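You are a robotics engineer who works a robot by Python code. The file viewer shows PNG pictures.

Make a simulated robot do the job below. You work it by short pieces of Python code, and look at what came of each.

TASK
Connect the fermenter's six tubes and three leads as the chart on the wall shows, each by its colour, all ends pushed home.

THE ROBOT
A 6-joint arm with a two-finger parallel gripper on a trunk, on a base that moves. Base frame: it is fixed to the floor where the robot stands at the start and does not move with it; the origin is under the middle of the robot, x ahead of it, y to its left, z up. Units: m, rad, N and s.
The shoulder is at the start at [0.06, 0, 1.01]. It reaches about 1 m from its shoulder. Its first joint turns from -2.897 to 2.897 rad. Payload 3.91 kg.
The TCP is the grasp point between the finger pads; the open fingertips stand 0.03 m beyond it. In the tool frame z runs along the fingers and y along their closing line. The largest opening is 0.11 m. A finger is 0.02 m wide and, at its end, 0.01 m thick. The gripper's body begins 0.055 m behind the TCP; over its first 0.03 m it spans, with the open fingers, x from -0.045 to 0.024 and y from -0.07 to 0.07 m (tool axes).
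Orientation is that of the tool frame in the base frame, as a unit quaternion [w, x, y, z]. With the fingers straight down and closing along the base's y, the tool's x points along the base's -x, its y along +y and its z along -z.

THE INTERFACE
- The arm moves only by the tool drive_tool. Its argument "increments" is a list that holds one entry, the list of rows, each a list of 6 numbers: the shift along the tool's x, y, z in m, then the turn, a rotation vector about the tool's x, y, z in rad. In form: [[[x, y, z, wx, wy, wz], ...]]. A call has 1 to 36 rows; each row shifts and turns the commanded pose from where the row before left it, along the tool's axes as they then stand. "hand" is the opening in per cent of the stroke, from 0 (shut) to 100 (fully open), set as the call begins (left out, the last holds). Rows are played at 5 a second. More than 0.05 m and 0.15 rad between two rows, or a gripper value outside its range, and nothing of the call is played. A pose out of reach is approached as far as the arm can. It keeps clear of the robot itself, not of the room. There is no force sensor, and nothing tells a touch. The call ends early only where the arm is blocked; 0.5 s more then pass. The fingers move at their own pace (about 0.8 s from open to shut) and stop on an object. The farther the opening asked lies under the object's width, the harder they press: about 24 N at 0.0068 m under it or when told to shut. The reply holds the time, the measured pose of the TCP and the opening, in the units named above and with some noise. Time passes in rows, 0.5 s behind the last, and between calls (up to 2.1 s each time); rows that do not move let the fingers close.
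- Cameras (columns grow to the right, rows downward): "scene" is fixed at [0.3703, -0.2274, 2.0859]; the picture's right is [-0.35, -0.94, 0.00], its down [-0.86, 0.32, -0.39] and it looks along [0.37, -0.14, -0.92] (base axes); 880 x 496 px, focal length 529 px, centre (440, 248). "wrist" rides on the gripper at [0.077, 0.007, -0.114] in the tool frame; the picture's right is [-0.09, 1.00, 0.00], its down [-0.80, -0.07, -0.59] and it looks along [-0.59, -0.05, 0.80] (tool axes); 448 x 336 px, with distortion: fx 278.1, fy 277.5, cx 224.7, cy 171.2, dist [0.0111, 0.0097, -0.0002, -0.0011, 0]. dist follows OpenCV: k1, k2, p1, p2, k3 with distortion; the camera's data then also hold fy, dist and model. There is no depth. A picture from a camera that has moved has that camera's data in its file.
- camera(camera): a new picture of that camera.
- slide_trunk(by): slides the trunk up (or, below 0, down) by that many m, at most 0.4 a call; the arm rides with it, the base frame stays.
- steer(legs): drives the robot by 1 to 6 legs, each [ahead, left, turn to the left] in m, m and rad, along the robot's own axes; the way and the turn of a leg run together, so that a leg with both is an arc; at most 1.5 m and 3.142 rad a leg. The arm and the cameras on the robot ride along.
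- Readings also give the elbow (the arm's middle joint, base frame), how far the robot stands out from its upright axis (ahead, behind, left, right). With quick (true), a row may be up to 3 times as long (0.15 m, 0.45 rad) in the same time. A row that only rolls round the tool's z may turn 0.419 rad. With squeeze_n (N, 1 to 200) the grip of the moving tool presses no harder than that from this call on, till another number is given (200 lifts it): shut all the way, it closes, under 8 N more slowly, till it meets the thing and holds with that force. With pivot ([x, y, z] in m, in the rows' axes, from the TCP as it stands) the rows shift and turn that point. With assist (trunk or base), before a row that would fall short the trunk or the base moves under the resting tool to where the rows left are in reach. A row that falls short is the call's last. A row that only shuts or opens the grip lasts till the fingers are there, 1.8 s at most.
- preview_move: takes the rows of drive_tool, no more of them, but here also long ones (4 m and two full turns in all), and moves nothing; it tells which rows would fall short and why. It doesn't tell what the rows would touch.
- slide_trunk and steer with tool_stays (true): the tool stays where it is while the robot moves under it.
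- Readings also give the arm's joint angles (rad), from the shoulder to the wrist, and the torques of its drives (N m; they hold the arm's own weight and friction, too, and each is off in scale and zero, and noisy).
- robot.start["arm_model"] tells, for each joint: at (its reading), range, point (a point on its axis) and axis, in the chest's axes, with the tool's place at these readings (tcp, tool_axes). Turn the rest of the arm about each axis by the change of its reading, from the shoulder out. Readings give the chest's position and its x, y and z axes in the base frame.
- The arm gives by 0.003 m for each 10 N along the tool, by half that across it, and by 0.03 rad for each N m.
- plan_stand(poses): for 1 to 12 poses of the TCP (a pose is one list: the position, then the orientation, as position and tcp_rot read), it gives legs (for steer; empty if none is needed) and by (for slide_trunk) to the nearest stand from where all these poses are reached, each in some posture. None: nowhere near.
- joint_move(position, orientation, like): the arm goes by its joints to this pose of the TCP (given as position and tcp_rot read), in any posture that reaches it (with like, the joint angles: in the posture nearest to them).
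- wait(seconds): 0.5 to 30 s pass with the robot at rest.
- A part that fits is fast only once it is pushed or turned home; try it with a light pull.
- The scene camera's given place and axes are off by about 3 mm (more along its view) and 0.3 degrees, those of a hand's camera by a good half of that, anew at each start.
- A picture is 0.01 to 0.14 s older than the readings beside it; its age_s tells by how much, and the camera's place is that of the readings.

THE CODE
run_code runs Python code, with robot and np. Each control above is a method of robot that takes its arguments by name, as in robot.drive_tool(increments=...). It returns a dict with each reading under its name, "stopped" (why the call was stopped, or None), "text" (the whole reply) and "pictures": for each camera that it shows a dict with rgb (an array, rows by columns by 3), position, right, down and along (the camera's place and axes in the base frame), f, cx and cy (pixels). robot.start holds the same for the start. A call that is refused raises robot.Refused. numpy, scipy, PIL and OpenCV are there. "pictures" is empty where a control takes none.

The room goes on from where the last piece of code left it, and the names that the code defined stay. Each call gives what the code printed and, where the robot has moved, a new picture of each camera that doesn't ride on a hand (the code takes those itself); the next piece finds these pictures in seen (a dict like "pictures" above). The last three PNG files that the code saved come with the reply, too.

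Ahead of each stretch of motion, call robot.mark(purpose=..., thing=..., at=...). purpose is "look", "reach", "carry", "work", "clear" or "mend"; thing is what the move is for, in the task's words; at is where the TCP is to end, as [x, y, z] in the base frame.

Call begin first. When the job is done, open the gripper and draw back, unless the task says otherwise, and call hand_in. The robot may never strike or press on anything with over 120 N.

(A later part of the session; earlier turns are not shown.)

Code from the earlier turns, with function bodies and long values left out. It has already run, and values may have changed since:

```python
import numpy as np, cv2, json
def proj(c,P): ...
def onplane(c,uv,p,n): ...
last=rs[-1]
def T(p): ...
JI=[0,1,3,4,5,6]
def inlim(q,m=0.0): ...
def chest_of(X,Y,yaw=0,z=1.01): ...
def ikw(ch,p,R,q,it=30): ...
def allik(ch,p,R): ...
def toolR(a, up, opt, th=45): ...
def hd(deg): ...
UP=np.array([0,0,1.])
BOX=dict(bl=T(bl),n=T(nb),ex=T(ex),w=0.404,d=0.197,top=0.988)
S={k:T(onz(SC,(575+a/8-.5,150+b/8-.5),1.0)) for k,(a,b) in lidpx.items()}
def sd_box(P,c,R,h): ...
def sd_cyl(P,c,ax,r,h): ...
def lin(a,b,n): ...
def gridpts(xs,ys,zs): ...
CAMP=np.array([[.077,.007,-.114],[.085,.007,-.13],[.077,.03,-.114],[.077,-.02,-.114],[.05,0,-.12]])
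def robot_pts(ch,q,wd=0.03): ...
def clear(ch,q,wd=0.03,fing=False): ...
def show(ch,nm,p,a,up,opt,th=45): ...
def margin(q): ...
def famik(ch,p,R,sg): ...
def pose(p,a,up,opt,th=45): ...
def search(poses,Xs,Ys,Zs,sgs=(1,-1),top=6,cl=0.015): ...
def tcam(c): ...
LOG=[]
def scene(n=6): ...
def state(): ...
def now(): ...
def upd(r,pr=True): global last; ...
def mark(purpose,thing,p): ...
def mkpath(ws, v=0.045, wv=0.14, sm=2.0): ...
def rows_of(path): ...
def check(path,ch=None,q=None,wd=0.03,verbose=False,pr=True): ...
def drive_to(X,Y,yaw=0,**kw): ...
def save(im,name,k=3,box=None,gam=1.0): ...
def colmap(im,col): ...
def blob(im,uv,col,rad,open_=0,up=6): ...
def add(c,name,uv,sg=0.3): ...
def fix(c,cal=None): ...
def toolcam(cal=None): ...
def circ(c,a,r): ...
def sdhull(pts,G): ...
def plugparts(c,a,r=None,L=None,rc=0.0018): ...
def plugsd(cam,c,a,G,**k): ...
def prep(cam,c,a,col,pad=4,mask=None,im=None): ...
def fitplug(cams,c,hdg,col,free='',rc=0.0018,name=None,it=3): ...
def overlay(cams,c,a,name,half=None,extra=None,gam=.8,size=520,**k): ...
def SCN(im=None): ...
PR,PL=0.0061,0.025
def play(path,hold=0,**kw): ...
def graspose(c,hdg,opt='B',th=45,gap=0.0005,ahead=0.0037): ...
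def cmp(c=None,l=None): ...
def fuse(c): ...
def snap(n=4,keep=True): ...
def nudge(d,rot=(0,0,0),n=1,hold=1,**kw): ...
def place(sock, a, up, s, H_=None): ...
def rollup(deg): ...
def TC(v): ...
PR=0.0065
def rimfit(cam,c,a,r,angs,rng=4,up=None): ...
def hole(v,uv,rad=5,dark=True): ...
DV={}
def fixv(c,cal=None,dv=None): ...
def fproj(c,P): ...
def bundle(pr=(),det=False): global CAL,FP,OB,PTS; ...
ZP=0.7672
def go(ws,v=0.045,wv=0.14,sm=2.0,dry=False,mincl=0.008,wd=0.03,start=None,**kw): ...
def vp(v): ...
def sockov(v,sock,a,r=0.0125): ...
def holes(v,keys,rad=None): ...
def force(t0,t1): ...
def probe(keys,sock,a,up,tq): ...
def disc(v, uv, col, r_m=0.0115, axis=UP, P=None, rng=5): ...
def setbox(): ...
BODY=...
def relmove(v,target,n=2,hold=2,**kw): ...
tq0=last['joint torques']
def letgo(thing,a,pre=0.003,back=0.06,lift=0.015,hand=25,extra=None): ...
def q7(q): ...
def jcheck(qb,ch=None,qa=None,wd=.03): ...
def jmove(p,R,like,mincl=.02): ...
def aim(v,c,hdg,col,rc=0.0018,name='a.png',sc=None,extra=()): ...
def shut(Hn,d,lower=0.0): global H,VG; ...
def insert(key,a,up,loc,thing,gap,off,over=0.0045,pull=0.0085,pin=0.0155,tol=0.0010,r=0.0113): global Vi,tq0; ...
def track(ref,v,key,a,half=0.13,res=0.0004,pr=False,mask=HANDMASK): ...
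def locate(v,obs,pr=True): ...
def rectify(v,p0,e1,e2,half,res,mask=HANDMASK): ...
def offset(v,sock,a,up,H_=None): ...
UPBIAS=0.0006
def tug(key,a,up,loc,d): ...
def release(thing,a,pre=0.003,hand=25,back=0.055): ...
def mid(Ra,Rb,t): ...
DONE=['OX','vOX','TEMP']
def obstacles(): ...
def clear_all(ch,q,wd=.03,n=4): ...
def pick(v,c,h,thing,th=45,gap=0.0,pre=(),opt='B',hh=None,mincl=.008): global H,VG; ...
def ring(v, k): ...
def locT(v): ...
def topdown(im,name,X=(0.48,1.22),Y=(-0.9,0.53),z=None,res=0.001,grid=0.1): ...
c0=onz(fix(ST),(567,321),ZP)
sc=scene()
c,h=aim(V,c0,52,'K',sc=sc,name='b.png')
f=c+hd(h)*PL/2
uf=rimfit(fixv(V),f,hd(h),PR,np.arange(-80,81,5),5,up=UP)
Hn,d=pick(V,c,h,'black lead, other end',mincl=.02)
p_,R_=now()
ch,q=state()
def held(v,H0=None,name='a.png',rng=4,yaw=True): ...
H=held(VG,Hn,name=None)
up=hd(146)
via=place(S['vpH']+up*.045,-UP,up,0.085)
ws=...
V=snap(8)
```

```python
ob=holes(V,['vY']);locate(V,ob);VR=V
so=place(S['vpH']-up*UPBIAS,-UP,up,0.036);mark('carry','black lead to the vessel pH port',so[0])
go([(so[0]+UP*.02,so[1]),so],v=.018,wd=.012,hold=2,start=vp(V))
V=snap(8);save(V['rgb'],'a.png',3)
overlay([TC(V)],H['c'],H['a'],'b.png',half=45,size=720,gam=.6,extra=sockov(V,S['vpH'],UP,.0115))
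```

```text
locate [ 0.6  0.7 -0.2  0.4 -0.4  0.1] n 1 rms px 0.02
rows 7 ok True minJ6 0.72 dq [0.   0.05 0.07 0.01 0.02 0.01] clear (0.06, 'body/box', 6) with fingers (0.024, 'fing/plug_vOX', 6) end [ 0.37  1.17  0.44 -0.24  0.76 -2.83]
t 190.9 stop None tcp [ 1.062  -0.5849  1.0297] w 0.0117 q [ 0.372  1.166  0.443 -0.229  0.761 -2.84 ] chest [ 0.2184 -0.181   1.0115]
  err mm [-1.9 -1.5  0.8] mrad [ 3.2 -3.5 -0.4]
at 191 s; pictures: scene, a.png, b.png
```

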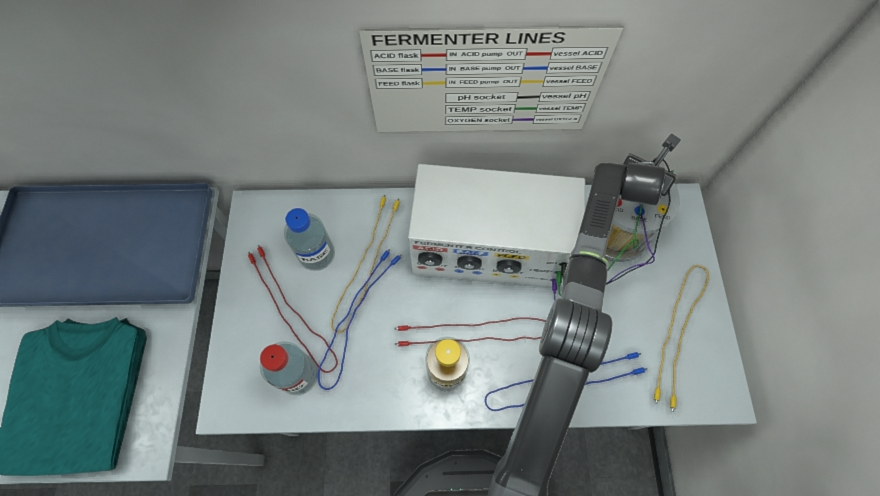

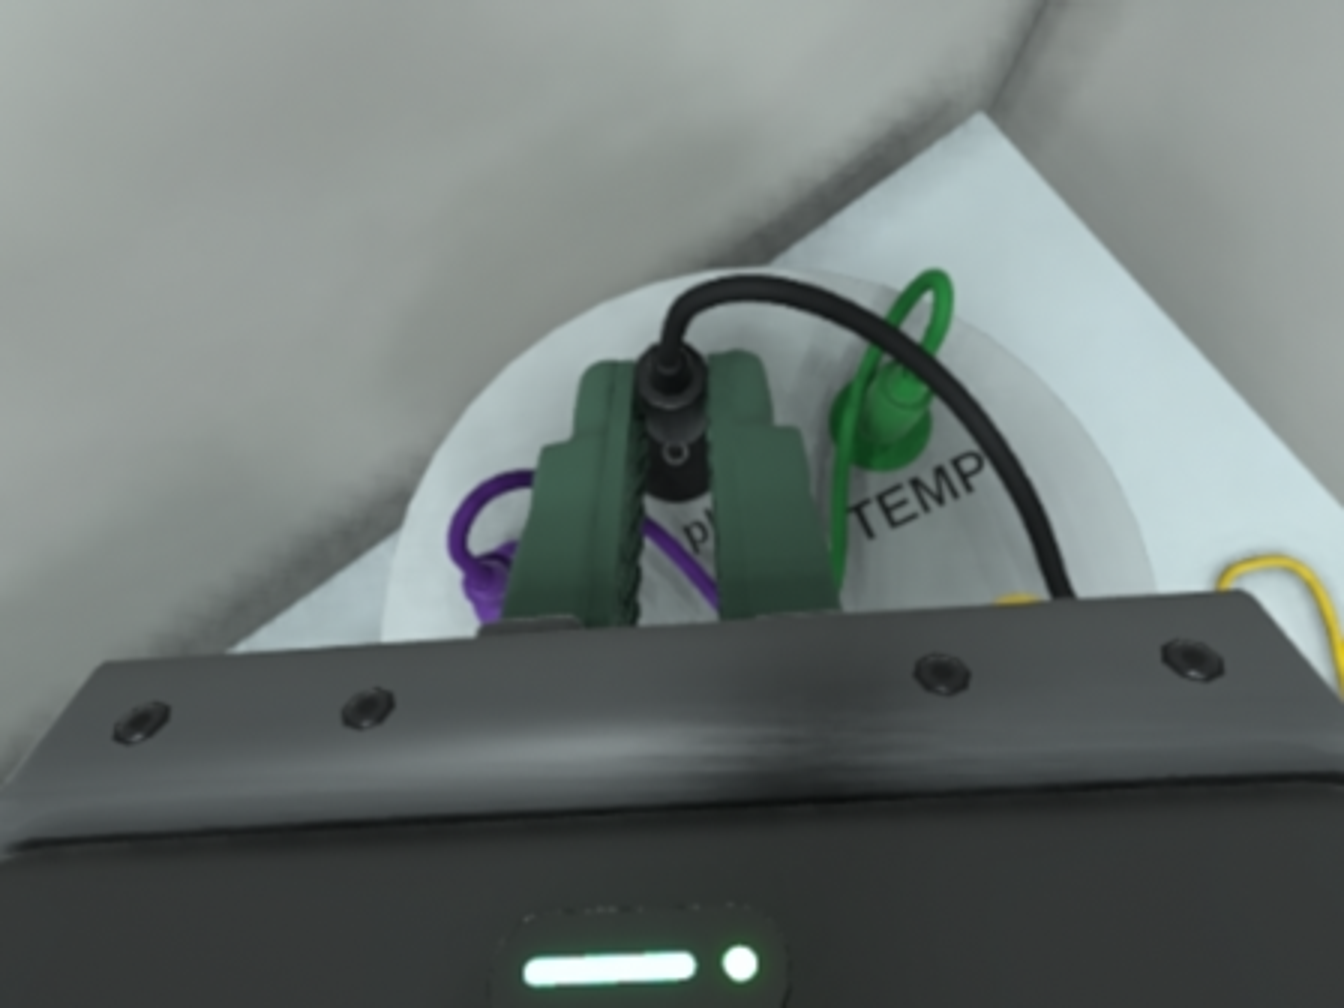

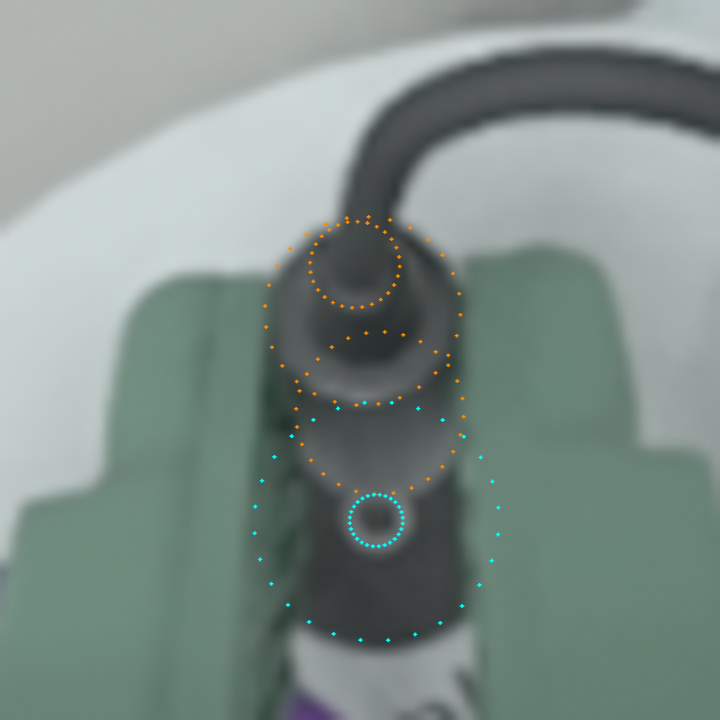

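```python
u=hole(V,np.array((676,452))/3-.33,3);print(u,proj(fixv(V),S['vpH']));locate(V,[('vpH',u)]);print(track(VR,V,'vpH',-UP,pr=True) and '')
gap,off=offset(V,S['vpH'],-UP,up);VR=V
insert('vpH',-UP,up,lambda v:track(VR,v,'vpH',-UP,pr=True),'black lead into the vessel pH port',gap,off,over=0.0055,pull=0.0105);
```

```text
[224.7063 150.301 ] [224.5337 150.5562]
locate [-0.1  0.2 -0.   0.1  0.   0. ] n 1 rms px 0.01
tracked 2 of 2

gap 36.8 mm | pin tip off: up 0.81 left 1.99 mm | tilt up -0.1 left -0.3 deg
t 191.9 stop None tcp [ 1.0645 -0.5818  1.0118] w 0.0117 q [ 0.368  1.178  0.476 -0.244  0.717 -2.817] chest [ 0.2184 -0.181   1.0115]
tracked 2 of 2
gap 17.9 mm | pin tip off: up 1.19 left -1.36 mm | tilt up -0.1 left -0.2 deg
t 193.2 stop None tcp [ 1.0653 -0.5841  1.0101] w 0.0117 q [ 0.368  1.185  0.464 -0.241  0.726 -2.822] chest [ 0.2184 -0.181   1.0115]
tracked 2 of 2
gap 17.2 mm | pin tip off: up -0.43 left -0.89 mm | tilt up -0.0 left -0.2 deg
t 194.0 stop None tcp [ 1.0647 -0.5842  1.0007] w 0.0117 q [ 0.37   1.189  0.489 -0.253  0.695 -2.81 ] chest [ 0.218  -0.1809  1.0116]
tracked 2 of 2
gap 8.0 mm | pin tip off: up -0.12 left 0.20 mm | tilt up -0.4 left -0.2 deg
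   force [-0.1  0.3 -4.1] along 4.1
t 195.1 stop None tcp [ 1.0634 -0.5831  0.9905] w 0.0117 q [ 0.37   1.196  0.508 -0.265  0.661 -2.796] chest [ 0.2178 -0.1807  1.0104]
tracked 2 of 2
gap -2.2 mm | pin tip off: up -0.35 left 0.24 mm | tilt up -0.9 left -0.2 deg
   force [  0.    0.6 -11.6] along 11.6
t 196.0 stop None tcp [ 1.0654 -0.5848  0.9916] w 0.0117 q [ 0.368  1.199  0.483 -0.255  0.7   -2.808] chest [ 0.2185 -0.1801  1.0084]
tracked 2 of 2
gap -2.0 mm | pin tip off: up -0.27 left 0.18 mm | tilt up 0.4 left -0.0 deg
   force [3.7 0.8 4.2] along -4.2
at 196 s; pictures: scene, b.png
```

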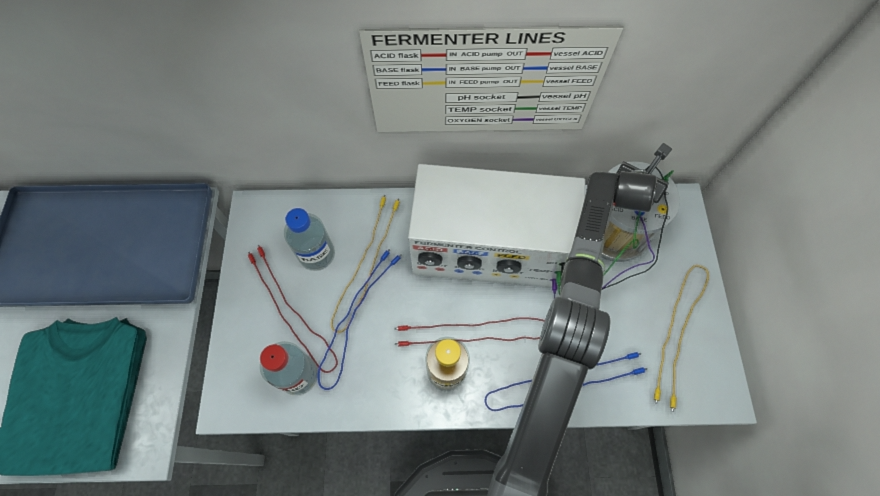

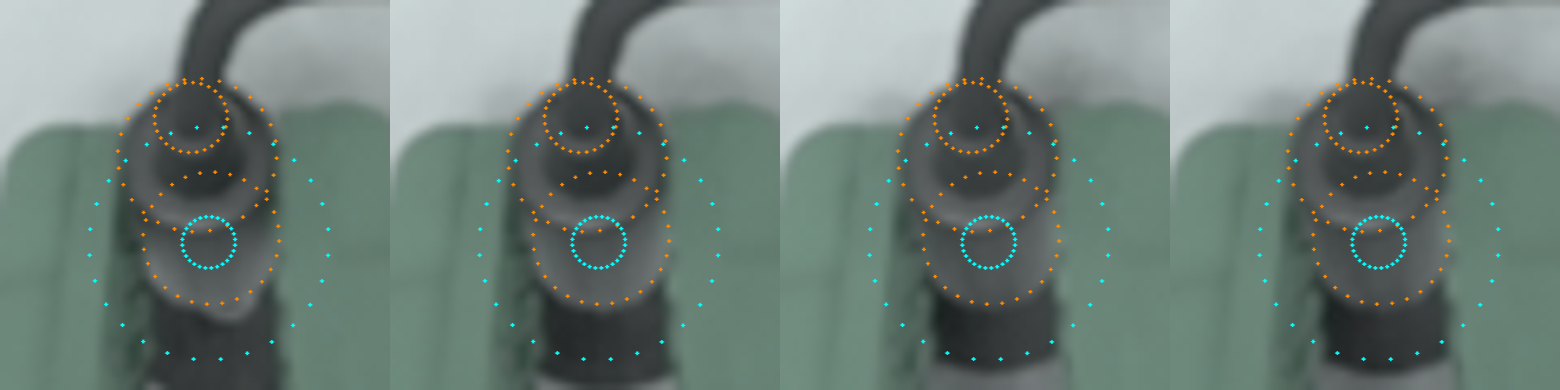

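```python
g=tug('vpH',-UP,up,lambda v:track(VR,v,'vpH',-UP),-0.003)
```

```text
t 197.0 stop None tcp [ 1.0659 -0.5851  0.9951] w 0.0118 q [ 0.368  1.194  0.485 -0.251  0.703 -2.81 ] chest [ 0.219  -0.1803  1.0085]
gap 1.7 mm | pin tip off: up -0.18 left -0.23 mm | tilt up 0.3 left 0.0 deg
   force [3.  0.8 9.1] along -9.1
at 197 s; pictures: scene
```

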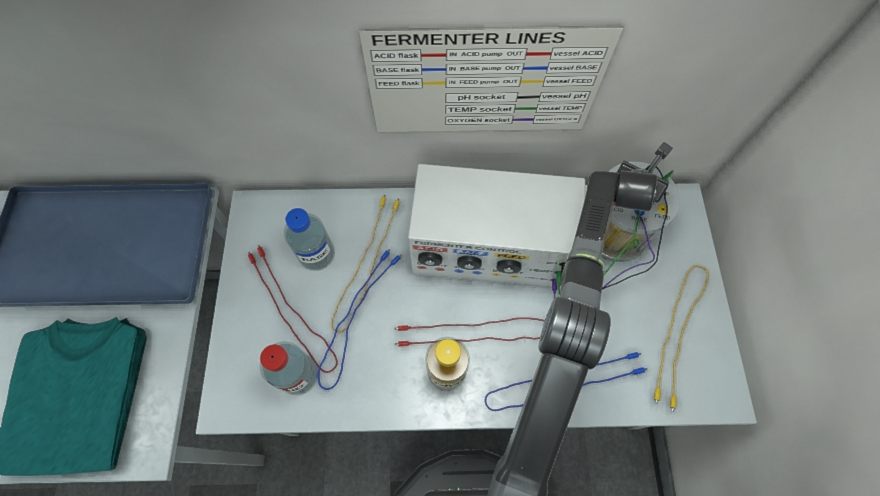

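```python
Vn=snap(8);locate(Vn,track(VR,Vn,'vpH',-UP));offset(Vn,S['vpH'],-UP,up)
overlay([TC(Vi[2]),TC(Vi[3]),TC(Vn)],H['c'],H['a'],'b.png',half=28,size=560,gam=.5)
for l in LOG[-7:]: print(l['time'],T(l['position']),l['joint torques'],l['joint angles'])
r=upd(robot.wait(seconds=1.0));print(force(tq0,last['joint torques']))
Vn2=snap(8);locate(Vn2,track(VR,Vn2,'vpH',-UP));offset(Vn2,S['vpH'],-UP,up);save(Vn2['rgb'],'a.png',3,gam=.7)
```

```text
locate [-0.5  1.3 -0.3  0.3  0.  -0.2] n 1 rms px 0.02
gap 1.7 mm | pin tip off: up -0.18 left -0.23 mm | tilt up 0.3 left 0.0 deg
190.9 [ 1.062  -0.5849  1.0297] [-0.01, -29.33, -0.12, -9.78, -1.16, -0.84, -0.03] [0.372, 1.166, 0.0, 0.443, -0.229, 0.761, -2.84]
191.9 [ 1.0645 -0.5818  1.0118] [-0.26, -28.6, 0.19, -9.84, -1.05, -0.68, -0.11] [0.368, 1.178, 0.0, 0.476, -0.244, 0.717, -2.817]
193.2 [ 1.0653 -0.5841  1.0101] [-0.24, -29.64, 0.26, -10.14, -1.07, -0.74, -0.11] [0.368, 1.185, 0.0, 0.464, -0.241, 0.726, -2.822]
194.0 [ 1.0647 -0.5842  1.0007] [-0.42, -26.09, 0.28, -7.96, -0.69, -0.18, -0.06] [0.37, 1.189, 0.0, 0.489, -0.253, 0.695, -2.81]
195.1 [ 1.0634 -0.5831  0.9905] [-0.7, -19.7, 0.46, -4.03, 0.14, 0.8, -0.03] [0.37, 1.196, 0.0, 0.508, -0.265, 0.661, -2.796]
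196.0 [ 1.0654 -0.5848  0.9916] [-2.34, -33.39, 0.14, -12.83, -1.33, -1.87, 0.0] [0.368, 1.199, 0.0, 0.483, -0.255, 0.7, -2.808]
197.0 [ 1.0659 -0.5851  0.9951] [-2.1, -37.49, 0.58, -15.37, -1.75, -2.38, 0.03] [0.368, 1.194, 0.0, 0.485, -0.251, 0.703, -2.81]
t 198.0 stop None tcp [ 1.066  -0.5851  0.9953] w 0.0118 q [ 0.368  1.194  0.485 -0.253  0.703 -2.81 ] chest [ 0.219  -0.1803  1.0085]
[3.6031 0.5455 8.057 ]
locate [-0.5  1.3 -0.3  0.3  0.  -0.2] n 1 rms px 0.02
gap 1.9 mm | pin tip off: up -0.19 left -0.24 mm | tilt up 0.3 left 0.0 deg
at 198 s; pictures: scene, b.png, a.png
```

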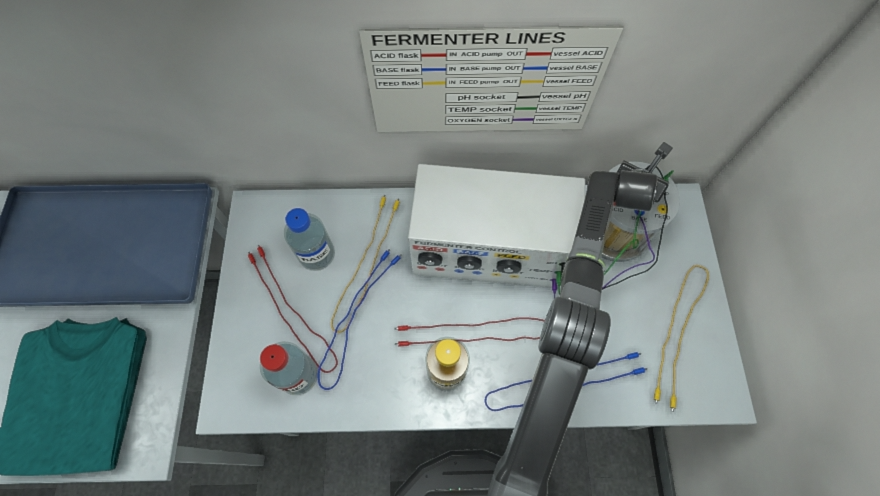

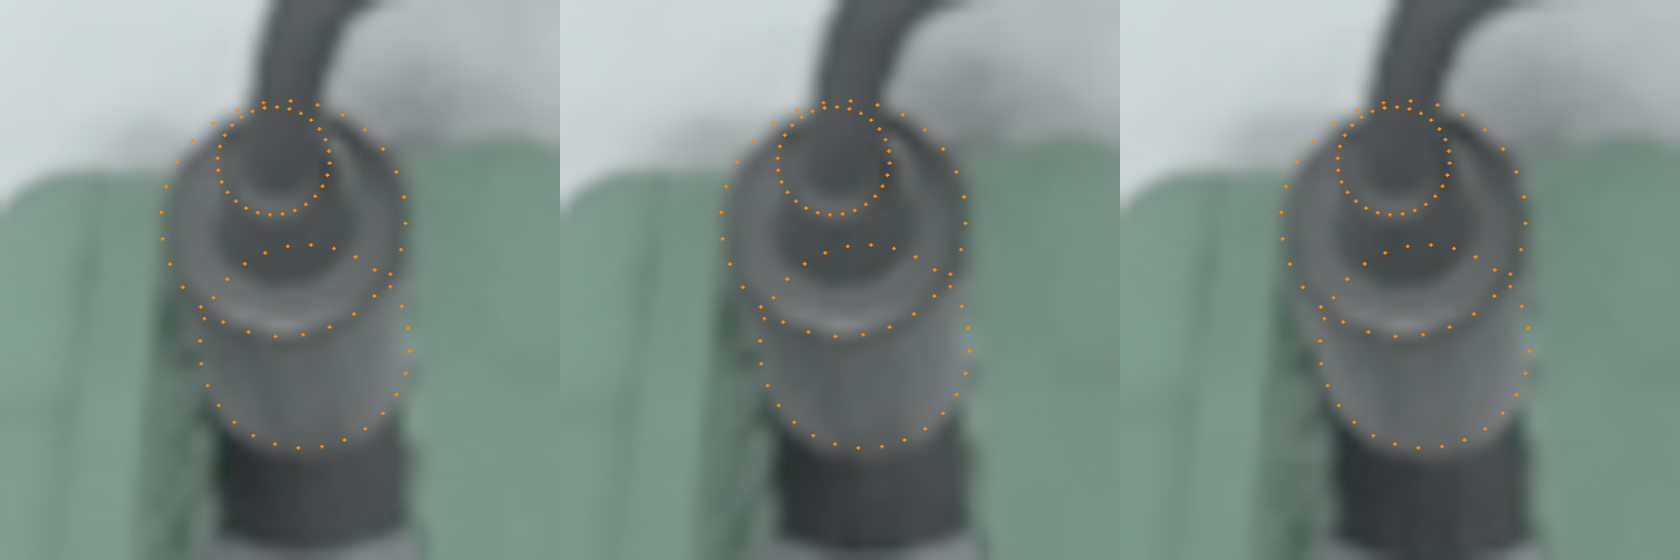

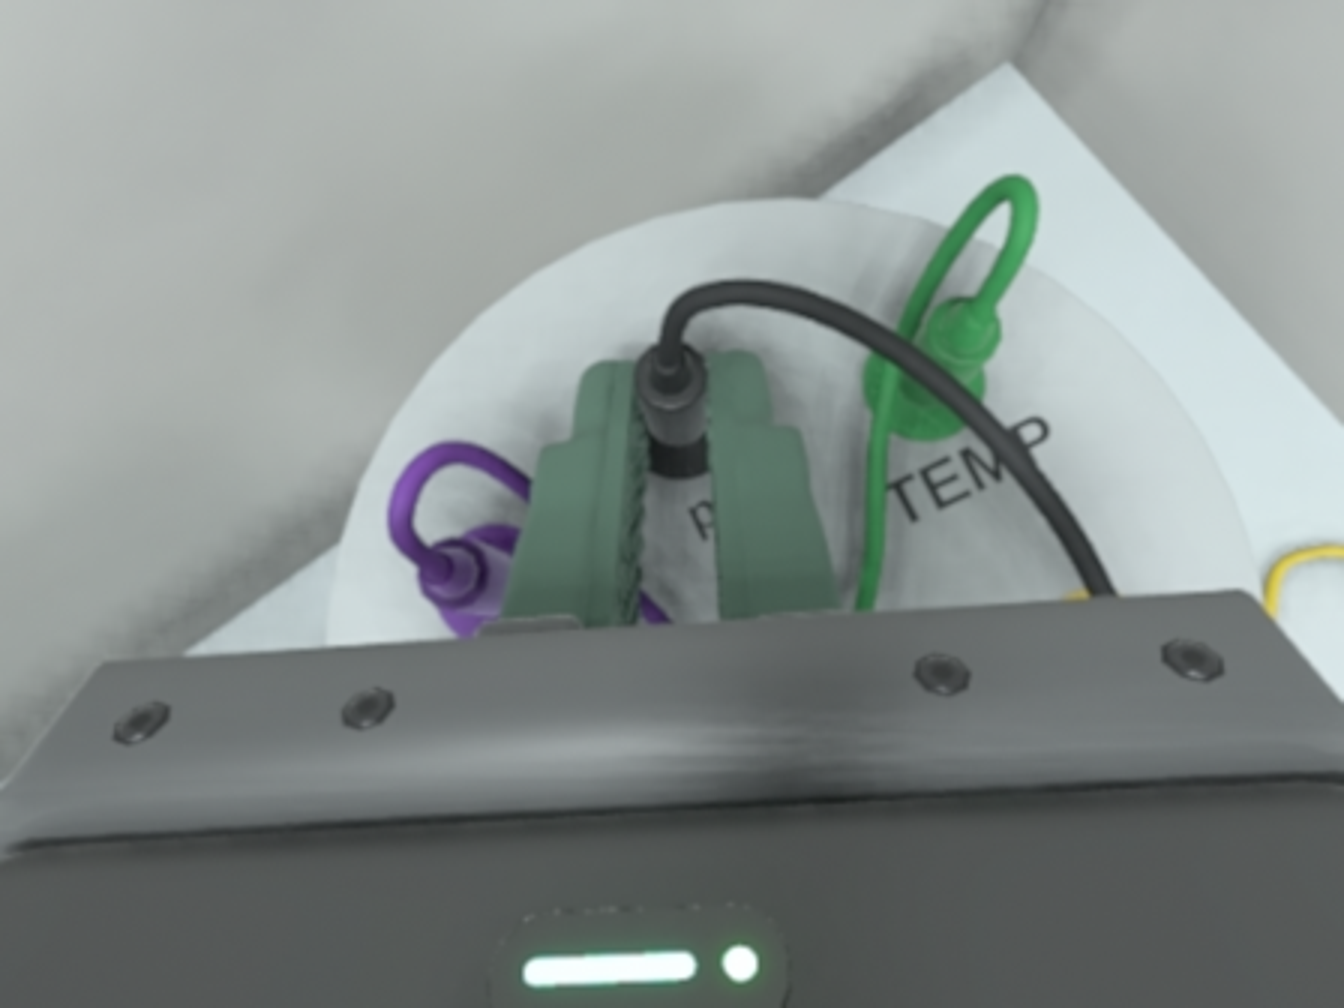

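```python
for l in LOG:
    t=l['time']
    if 23<t<28.2 or 45<t<51.5 or 99<t<104 or 123<t<128 or 172<t<176.5:
        print(t,T(l['position']),np.array(l['joint torques'])[JI],np.array(l['joint angles'])[JI],T(l['chest position']),np.array(l['chest axes'])[2][:2])
```

```text
23.3 [ 0.8172 -0.3872  0.8447] [  0.15 -20.17  -4.39   0.29   0.3   -0.04] [ 0.471  0.845  1.569  1.55   0.426 -1.634] [ 0.2183 -0.2019  1.0101] [ 0.0009 -0.0012]
24.3 [ 0.8288 -0.3891  0.8458] [ -0.28 -22.    -7.09   0.9    0.33  -0.14] [ 0.454  0.855  1.534  1.491  0.414 -1.557] [ 0.2182 -0.2018  1.0101] [ 0.0008 -0.0012]
25.2 [ 0.8357 -0.39    0.8461] [  0.14 -24.66 -12.67   1.39  -0.41  -0.04] [ 0.442  0.86   1.51   1.435  0.41  -1.491] [ 0.2178 -0.2016  1.01  ] [ 0.0005 -0.0008]
25.7 [ 0.8357 -0.39    0.8461] [  0.01 -25.04 -12.77   1.42  -0.37  -0.1 ] [ 0.442  0.862  1.51   1.429  0.41  -1.485] [ 0.2175 -0.2015  1.0101] [ 0.0003 -0.0007]
26.4 [ 0.8355 -0.3901  0.8457] [  2.51 -22.35  -5.36   0.33  -0.3   -0.08] [ 0.45   0.86   1.518  1.473  0.417 -1.536] [ 0.218  -0.2013  1.0096] [ 0.0014 -0.0012]
27.3 [ 0.8342 -0.3906  0.8456] [  2.39 -21.49  -1.93  -0.39   0.08   0.05] [ 0.454  0.86   1.524  1.501  0.417 -1.566] [ 0.2186 -0.2016  1.0096] [ 0.002  -0.0016]
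28.1 [ 0.8326 -0.3926  0.8461] [ -0.55 -20.29  -4.86   0.27   0.11   0.  ] [ 0.456  0.862  1.522  1.492  0.421 -1.559] [ 0.2173 -0.2019  1.0102] [ 0.0009 -0.0012]
45.2 [ 1.0577 -0.5315  1.0079] [ -0.03 -27.92  -9.71  -1.12  -0.78  -0.03] [ 0.283  1.072  0.702 -0.278  0.618 -2.749] [ 0.2172 -0.2018  1.0088] [ 0.0016 -0.0015]
46.3 [ 1.057  -0.5315  0.9997] [ -1.76 -25.18  -7.28  -0.54  -0.36   0.02] [ 0.281  1.082  0.703 -0.286  0.609 -2.737] [ 0.217  -0.202   1.0088] [ 0.0013 -0.0015]
47.4 [ 1.0582 -0.5326  0.9939] [ -1.05 -20.16  -5.02   0.1    0.36  -0.08] [ 0.283  1.089  0.714 -0.293  0.586 -2.728] [ 0.2167 -0.2003  1.0103] [ 0.0007 -0.0009]
48.3 [ 1.0587 -0.5328  0.9943] [ -0.25 -32.2  -12.89  -1.54  -1.57  -0.11] [ 0.283  1.089  0.7   -0.274  0.614 -2.747] [ 0.2191 -0.2017  1.0098] [ 0.002  -0.0019]
49.4 [ 1.0581 -0.5325  0.9936] [ -0.87 -19.01  -4.68  -0.09   0.4   -0.02] [ 0.283  1.089  0.717 -0.295  0.579 -2.726] [ 0.2164 -0.2009  1.0103] [ 0.0005 -0.0006]
50.5 [ 1.0575 -0.5339  0.994 ] [ -1.21 -33.17 -13.79  -1.67  -2.34  -0.01] [ 0.283  1.091  0.693 -0.272  0.625 -2.749] [ 0.2188 -0.2025  1.0093] [ 0.0019 -0.0019]
51.3 [ 1.0575 -0.5333  0.9939] [  0.04 -27.4   -8.89  -1.15  -0.85  -0.02] [ 0.281  1.089  0.705 -0.288  0.606 -2.735] [ 0.2185 -0.2022  1.0095] [ 0.0016 -0.0015]
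99.4 [ 0.8196 -0.3886  0.9009] [ -0.02 -19.64  -5.88   0.17   0.09  -0.03] [ 0.449  0.735  1.55   1.288  0.456 -1.304] [ 0.2161 -0.1982  1.0097] [ 0.0008 -0.0011]
100.3 [ 0.8272 -0.389   0.9009] [  1.26 -17.55  -6.63   0.18  -0.92   0.  ] [ 0.445  0.749  1.529  1.276  0.461 -1.286] [ 0.2158 -0.1975  1.009 ] [ 0.0005 -0.0006]
101.4 [ 0.8348 -0.3911  0.9007] [ -0.7  -21.12 -14.2    1.23  -1.6   -0.02] [ 0.429  0.759  1.499  1.206  0.459 -1.204] [ 0.2144 -0.197   1.0089] [-0.0007 -0.0001]
102.3 [ 0.8344 -0.391   0.9002] [  1.53 -17.83  -6.01  -0.03  -0.83  -0.08] [ 0.438  0.756  1.511  1.253  0.459 -1.258] [ 0.2153 -0.1983  1.0094] [ 0.0007 -0.0007]
103.0 [ 0.834  -0.3903  0.9003] [  2.21 -19.05  -2.62  -0.39  -0.2   -0.05] [ 0.44   0.752  1.517  1.269  0.456 -1.274] [ 0.2171 -0.1988  1.0102] [ 0.0016 -0.0013]
103.8 [ 0.8333 -0.3928  0.8985] [ -0.38 -20.02  -5.78   0.1   -0.06   0.03] [ 0.442  0.757  1.511  1.267  0.457 -1.272] [ 0.2165 -0.1977  1.0099] [ 0.0009 -0.0011]
123.6 [ 1.0405 -0.6272  1.0083] [ -0.09 -29.71 -10.1   -1.14  -0.72  -0.1 ] [ 0.386  1.171  0.503 -0.321  0.735 -2.679] [ 0.2171 -0.1981  1.0104] [ 0.0015 -0.0018]
124.7 [ 1.0415 -0.6278  1.0031] [ -0.49 -26.28  -8.28  -0.8   -0.55  -0.01] [ 0.386  1.178  0.513 -0.33   0.717 -2.67 ] [ 0.2167 -0.198   1.0104] [ 0.0012 -0.0015]
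125.7 [ 1.0417 -0.6278  0.9918] [ -0.73 -20.51  -5.01   0.09   0.44  -0.09] [ 0.386  1.185  0.534 -0.347  0.684 -2.653] [ 0.2159 -0.1982  1.0108] [ 0.0006 -0.0009]
126.7 [ 1.0411 -0.629   0.9952] [  2.62 -36.77 -14.42  -2.54  -1.74  -0.03] [ 0.387  1.182  0.517 -0.318  0.717 -2.679] [ 0.2181 -0.1987  1.0084] [ 0.0025 -0.0024]
127.9 [ 1.0405 -0.6284  0.9936] [ -0.48 -28.22  -9.58  -1.14  -0.67   0.01] [ 0.386  1.185  0.517 -0.332  0.716 -2.663] [ 0.2173 -0.1999  1.011 ] [ 0.0015 -0.0018]
172.4 [ 0.8193 -0.3885  0.9543] [  0.26 -18.07  -6.89   0.06  -0.1    0.01] [ 0.461  0.635  1.529  1.066  0.487 -1.08 ] [ 0.2183 -0.1812  1.0104] [ 0.0007 -0.0011]
173.3 [ 0.8285 -0.3883  0.9556] [ -0.19 -19.22  -8.27   0.3   -0.66  -0.04] [ 0.45   0.649  1.504  1.038  0.487 -1.042] [ 0.218  -0.1812  1.0104] [ 0.0005 -0.0009]
174.4 [ 0.8358 -0.39    0.9547] [  0.77 -19.31 -12.49   0.51  -1.89  -0.03] [ 0.44   0.661  1.48   0.997  0.49  -0.995] [ 0.2173 -0.1796  1.0109] [-0.0002 -0.0002]
175.3 [ 0.835  -0.3898  0.9544] [  2.21 -17.63  -1.2   -0.94   0.48  -0.02] [ 0.449  0.653  1.499  1.056  0.475 -1.059] [ 0.2208 -0.1807  1.0095] [ 0.0018 -0.0015]
176.3 [ 0.8332 -0.3904  0.9541] [ -0.26 -18.57  -6.89  -0.09  -0.29  -0.03] [ 0.445  0.656  1.494  1.031  0.478 -1.031] [ 0.2188 -0.1808  1.0101] [ 0.0008 -0.0011]
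at 198 s; pictures: none, as the robot has not moved
```

```python
mark('mend','black lead into the vessel pH port',place(S['vpH'],-UP,up,0)[0])
def st(key,a,up,loc):
    v=snap(6);locate(v,loc(v),False);g,o=offset(v,S[key],a,up);F=force(tq0,last['joint torques']);print('   force',F.round(1),'along %.1f'%(F@a),'tilt',last['chest axes'][2][:2]);return v
locK=lambda v:track(VR,v,'vpH',-UP)
nudge(-UP*0.018,n=4,hold=2);Va=st('vpH',-UP,up,locK)
upd(robot.wait(seconds=0.6));Vb=st('vpH',-UP,up,locK)
overlay([TC(Vi[2]),TC(Va),TC(Vb)],H['c'],H['a'],'b.png',half=28,size=560,gam=.5)
```

```text
t 199.3 stop None tcp [ 1.0637 -0.5826  0.9913] w 0.0118 q [ 0.37   1.201  0.499 -0.264  0.665 -2.798] chest [ 0.2182 -0.1806  1.0104]
gap -1.8 mm | pin tip off: up -0.42 left -0.27 mm | tilt up -0.7 left -0.3 deg
   force [  5.1  -1.7 -12.1] along 12.1 tilt [0.0001, -0.0004]
t 199.9 stop None tcp [ 1.0637 -0.5826  0.9913] w 0.0118 q [ 0.37   1.199  0.501 -0.262  0.665 -2.798] chest [ 0.2182 -0.1806  1.0103]
gap -1.7 mm | pin tip off: up -0.43 left -0.28 mm | tilt up -0.8 left -0.3 deg
   force [  4.8  -1.8 -11.7] along 11.7 tilt [0.0002, -0.0004]
at 200 s; pictures: scene, b.png
```

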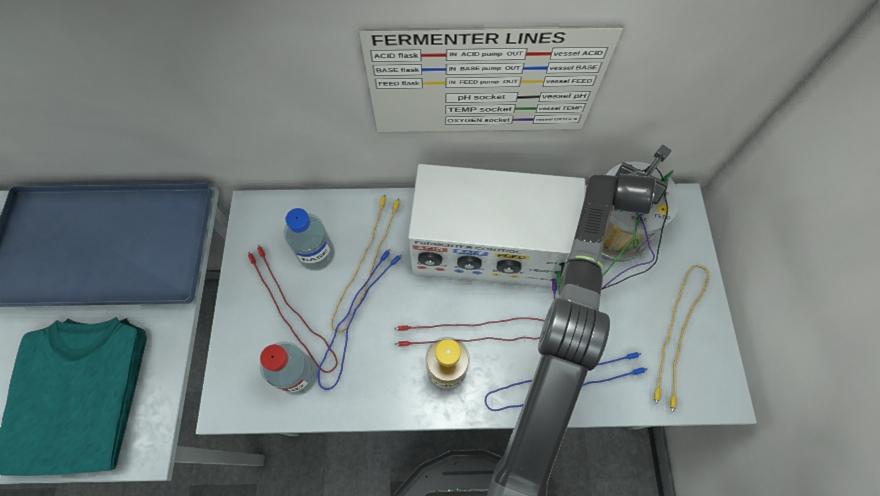

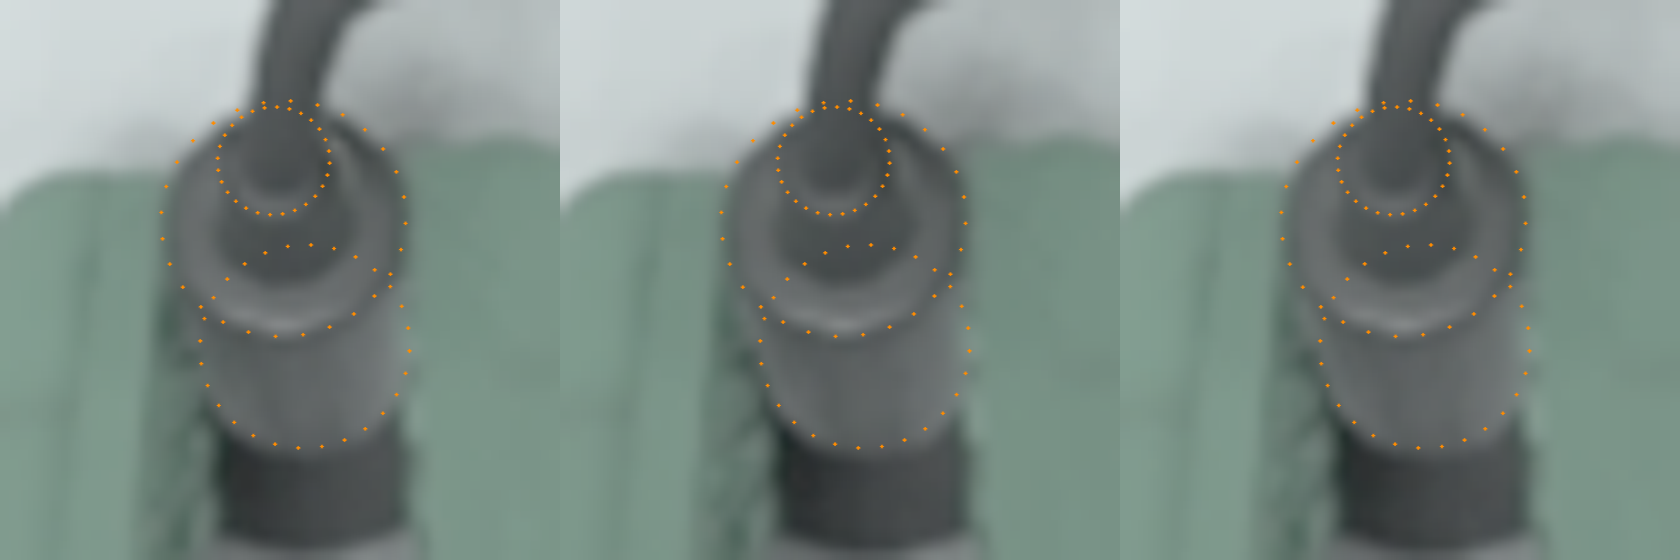

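```python
nudge(UP*0.007,n=2,hold=2);Vc=st('vpH',-UP,up,locK)
upd(robot.wait(seconds=0.6));Vd=st('vpH',-UP,up,locK)
```

```text
t 200.8 stop None tcp [ 1.0639 -0.5828  0.9915] w 0.0118 q [ 0.37   1.197  0.499 -0.258  0.675 -2.801] chest [ 0.2184 -0.1796  1.0089]
gap -1.9 mm | pin tip off: up -0.30 left -0.25 mm | tilt up -0.4 left -0.3 deg
   force [ 3.1 -0.6 -3. ] along 3.0 tilt [0.0011, -0.0014]
t 201.4 stop None tcp [ 1.0639 -0.5828  0.9915] w 0.0118 q [ 0.37   1.197  0.499 -0.258  0.675 -2.801] chest [ 0.2184 -0.1796  1.009 ]
gap -1.9 mm | pin tip off: up -0.30 left -0.25 mm | tilt up -0.4 left -0.3 deg
   force [ 2.8 -0.4 -2.9] along 2.9 tilt [0.0011, -0.0014]
at 201 s; pictures: scene
```

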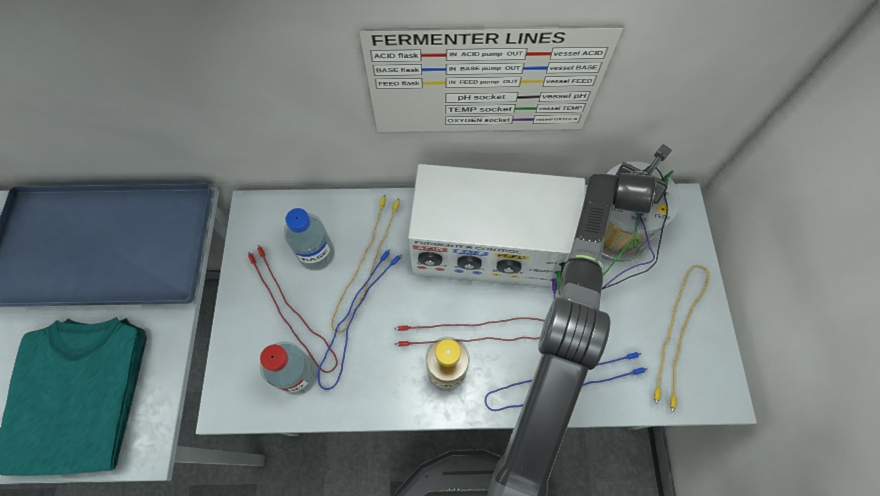

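```python
import inspect
mark('work','black lead',place(S['vpH'],-UP,hd(146),0)[0])
v=st('vpH',-UP,hd(146),locK)
g=tug('vpH',-UP,hd(146),locK,-0.004)
```

```text
gap -1.9 mm | pin tip off: up -0.30 left -0.26 mm | tilt up -0.4 left -0.3 deg
   force [ 2.8 -0.4 -2.9] along 2.9 tilt [0.0011, -0.0014]
t 202.1 stop None tcp [ 1.0643 -0.5829  0.9917] w 0.0118 q [ 0.37   1.199  0.487 -0.253  0.691 -2.806] chest [ 0.2186 -0.1797  1.0089]
gap -1.6 mm | pin tip off: up -0.31 left -0.30 mm | tilt up 0.1 left -0.2 deg
   force [ 6.7 -1.6  1. ] along -1.0
at 202 s; pictures: scene
```

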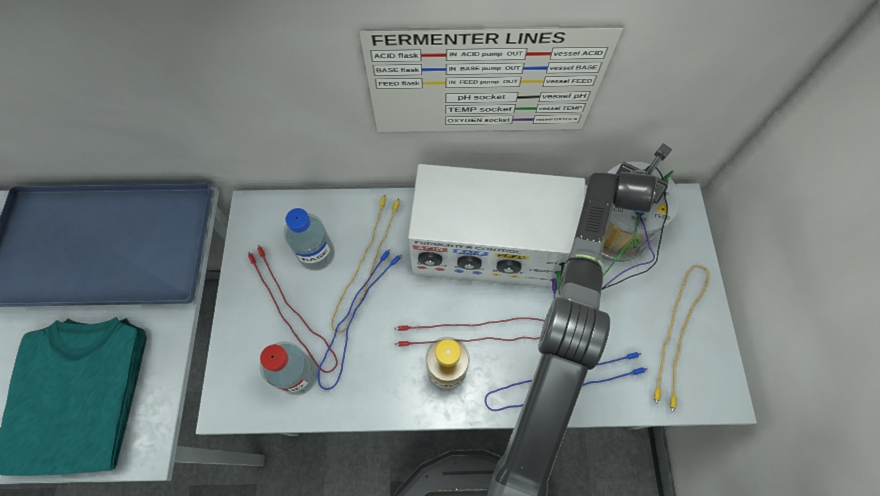

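```python
g=tug('vpH',-UP,hd(146),locK,-0.002)
if g<-0.0008:
    DONE.append('vpH')
    letgo('black lead',-UP,pre=0.003,back=0.075,lift=0.04)
    OB=obstacles()
    v=snap(6);save(v['rgb'],'a.png',k=3,gam=.7)
```

```text
t 202.8 stop None tcp [ 1.0657 -0.584   0.9906] w 0.0118 q [ 0.37   1.197  0.487 -0.251  0.696 -2.81 ] chest [ 0.2189 -0.1803  1.0094]
gap -2.2 mm | pin tip off: up -0.47 left -0.10 mm | tilt up 0.3 left -0.1 deg
   force [ 3.9 -1.4  5.5] along -5.5
t 204.0 stop None tcp [ 1.066  -0.5831  0.9904] w 0.027 q [ 0.37   1.203  0.487 -0.25   0.684 -2.806] chest [ 0.2186 -0.18    1.0095]
rows 7 ok True minJ6 0.68 dq [0.   0.05 0.04 0.   0.01 0.  ] clear (0.038, 'body/plug_vOX', 0) with fingers (0.005, 'fing/plug_vOX', 0) end [ 0.35  0.97  0.68 -0.26  0.72 -2.8 ]
t 205.7 stop None tcp [ 1.0197 -0.5571  1.0862] w 0.027 q [ 0.358  0.97   0.682 -0.251  0.724 -2.803] chest [ 0.2184 -0.1803  1.01  ]
  err mm [-1.7 -2.3  2.4] mrad [-0.6  1.3  0.5]
at 206 s; pictures: scene, a.png
```

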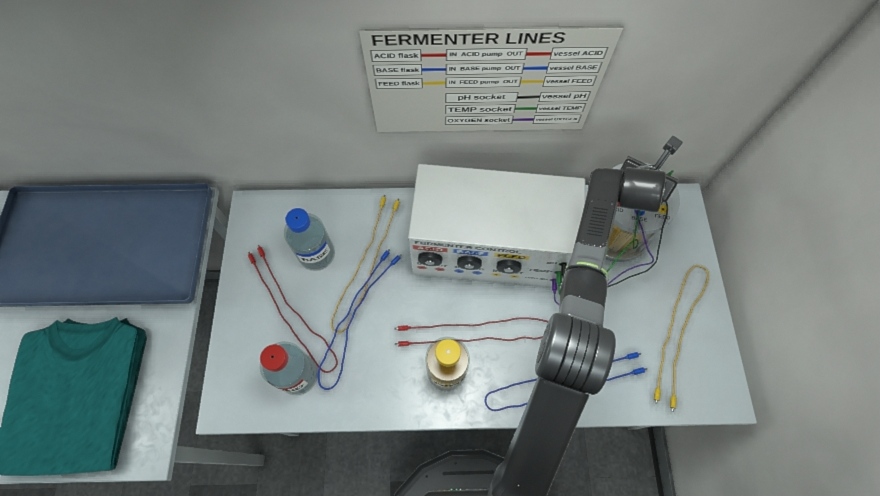

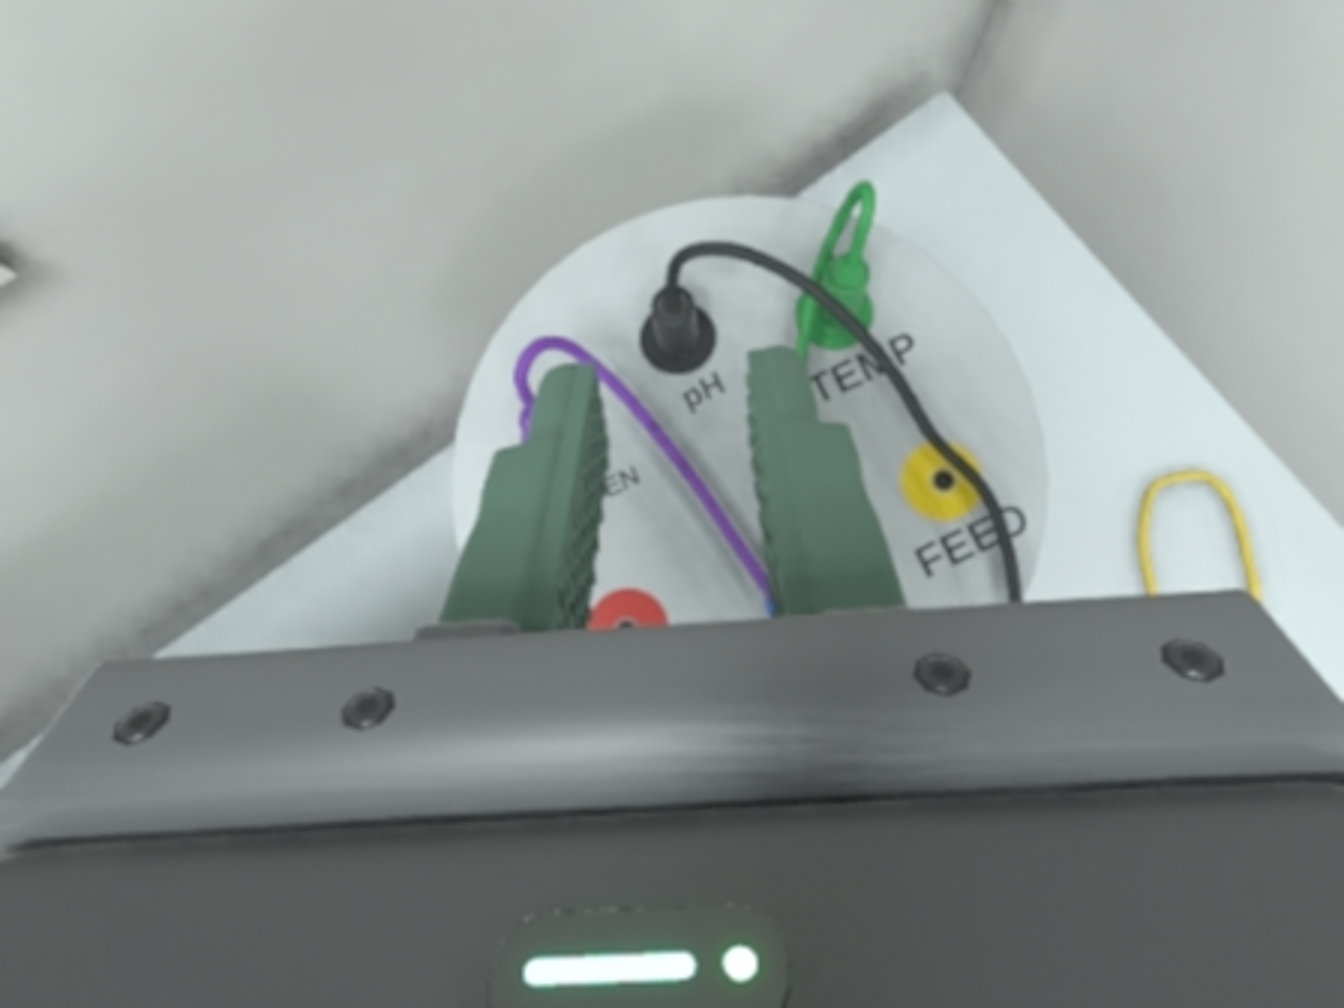

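```python
sc=scene(8);topdown(sc,'a.png',X=(0.48,1.2),Y=(-0.9,0.0),res=0.0008)
SS=SCN(sc)
c1,h1=fitplug([SS],np.array([0.59,-0.62,ZP]),178,'Y',rc=.0025,name='b.png')
c2,h2=fitplug([SS],np.array([0.57,-0.655,ZP]),175,'Y',rc=.0025,name='c.png')
print(state())
```

```text
plug [ 0.5892 -0.6195  0.7672] hdg 162.4 r,L [0.0065 0.025 ] pitch 0.0 rms 0.086
plug [ 0.5705 -0.6544  0.7672] hdg 166.0 r,L [0.0065 0.025 ] pitch 0.0 rms 0.091
((array([ 0.2184, -0.1803,  1.01  ]), array([[ 1.    , -0.0042,  0.0018],
       [ 0.0042,  1.    , -0.0009],
       [-0.0018,  0.001 ,  1.    ]])), array([ 0.358,  0.97 ,  0.682, -0.251,  0.724, -2.803]))
at 206 s; pictures: a.png, b.png, c.png
```

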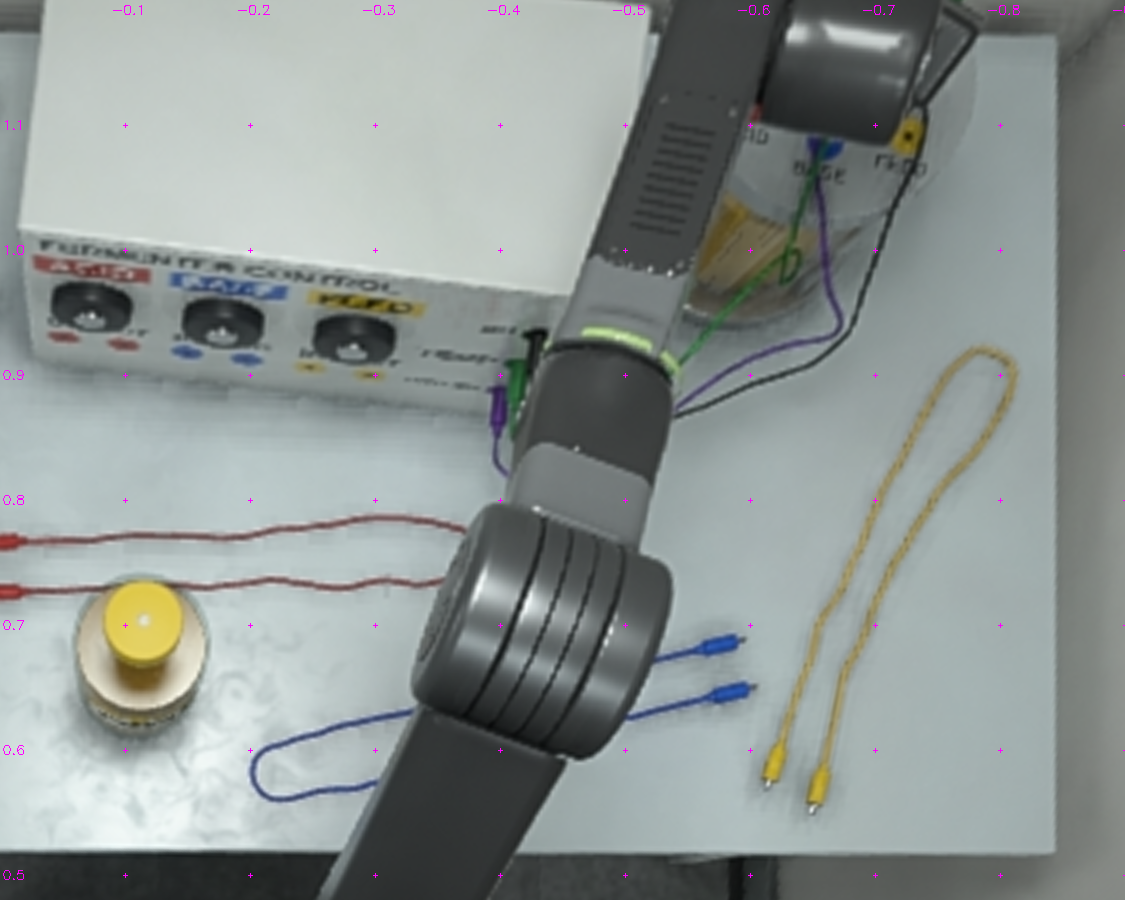

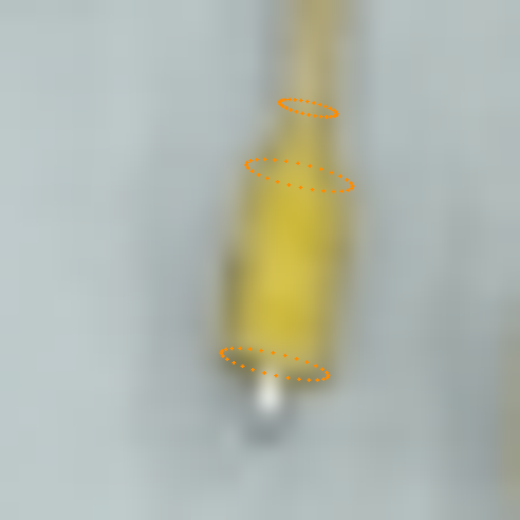

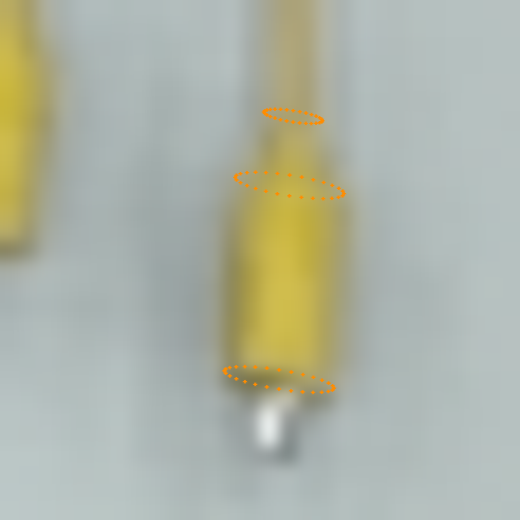

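```python
ch,q=state();aN=BOX['n']
H0=dict(c=np.array([0.0014,0,0.0289]),a=np.array([-0.7071,0,0.7071]))
def sh(nm,p,R,ch_=None):
    c_=ch_ or ch
    print(nm,*[(np.round(q,2).tolist(),clear(c_,q)) for q in allik(c_,p,R)],sep='\n    ')
sh('pick1',*graspose(c1,h1));sh('pick2',*graspose(c2,h2))
for y in (140,160,180,200): sh('vY %d'%y,*place(S['vY'],-UP,hd(y),0,H0))
sh('Yout',*place(S['Yout'],aN,rollup(-15),0.034,H0))
print(CAMP,BODY.min(0),BODY.max(0))
```

```text
pick1
    ([0.9, 1.28, 0.8, 2.73, -1.73, -0.51], (0.035, 'cam/table'))
    ([0.72, 1.3, 0.9, -0.29, 1.68, 2.81], (0.035, 'cam/table'))
pick2
    ([0.94, 1.3, 0.76, 2.67, -1.72, -0.61], (0.035, 'cam/table'))
    ([0.76, 1.32, 0.87, -0.36, 1.66, 2.73], (0.035, 'cam/table'))
vY 140
    ([0.45, 1.03, 0.85, -0.37, 0.52, -2.64], (0.041, 'body/vessel'))
vY 160
    ([0.7, 1.04, 0.85, -2.66, -0.55, -0.67], (0.049, 'body/vessel'))
    ([0.53, 1.03, 0.75, 0.22, 0.6, 2.84], (0.049, 'body/vessel'))
vY 180
    ([0.76, 1.12, 0.73, -2.41, -0.81, -1.14], (0.058, 'body/vessel'))
    ([0.62, 1.09, 0.57, 0.56, 0.88, 2.3], (0.058, 'body/vessel'))
vY 200
    ([0.8, 1.27, 0.4, -2.38, -1.2, -1.34], (0.068, 'body/vessel'))
    ([0.68, 1.23, 0.27, 0.69, 1.25, 2.03], (0.068, 'body/vessel'))
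Yout
    ([0.17, 0.86, 1.92, -0.48, -0.48, 0.59], (0.043, 'body/pumpY'))
    ([0.36, 0.81, 1.68, 1.87, 0.37, -1.88], (0.043, 'body/pumpY'))
[[ 0.077  0.007 -0.114]
 [ 0.085  0.007 -0.13 ]
 [ 0.077  0.03  -0.114]
 [ 0.077 -0.02  -0.114]
 [ 0.05   0.    -0.12 ]] [-0.045 -0.073 -0.125] [ 0.025  0.073 -0.055]
at 206 s; pictures: none, as the robot has not moved
```

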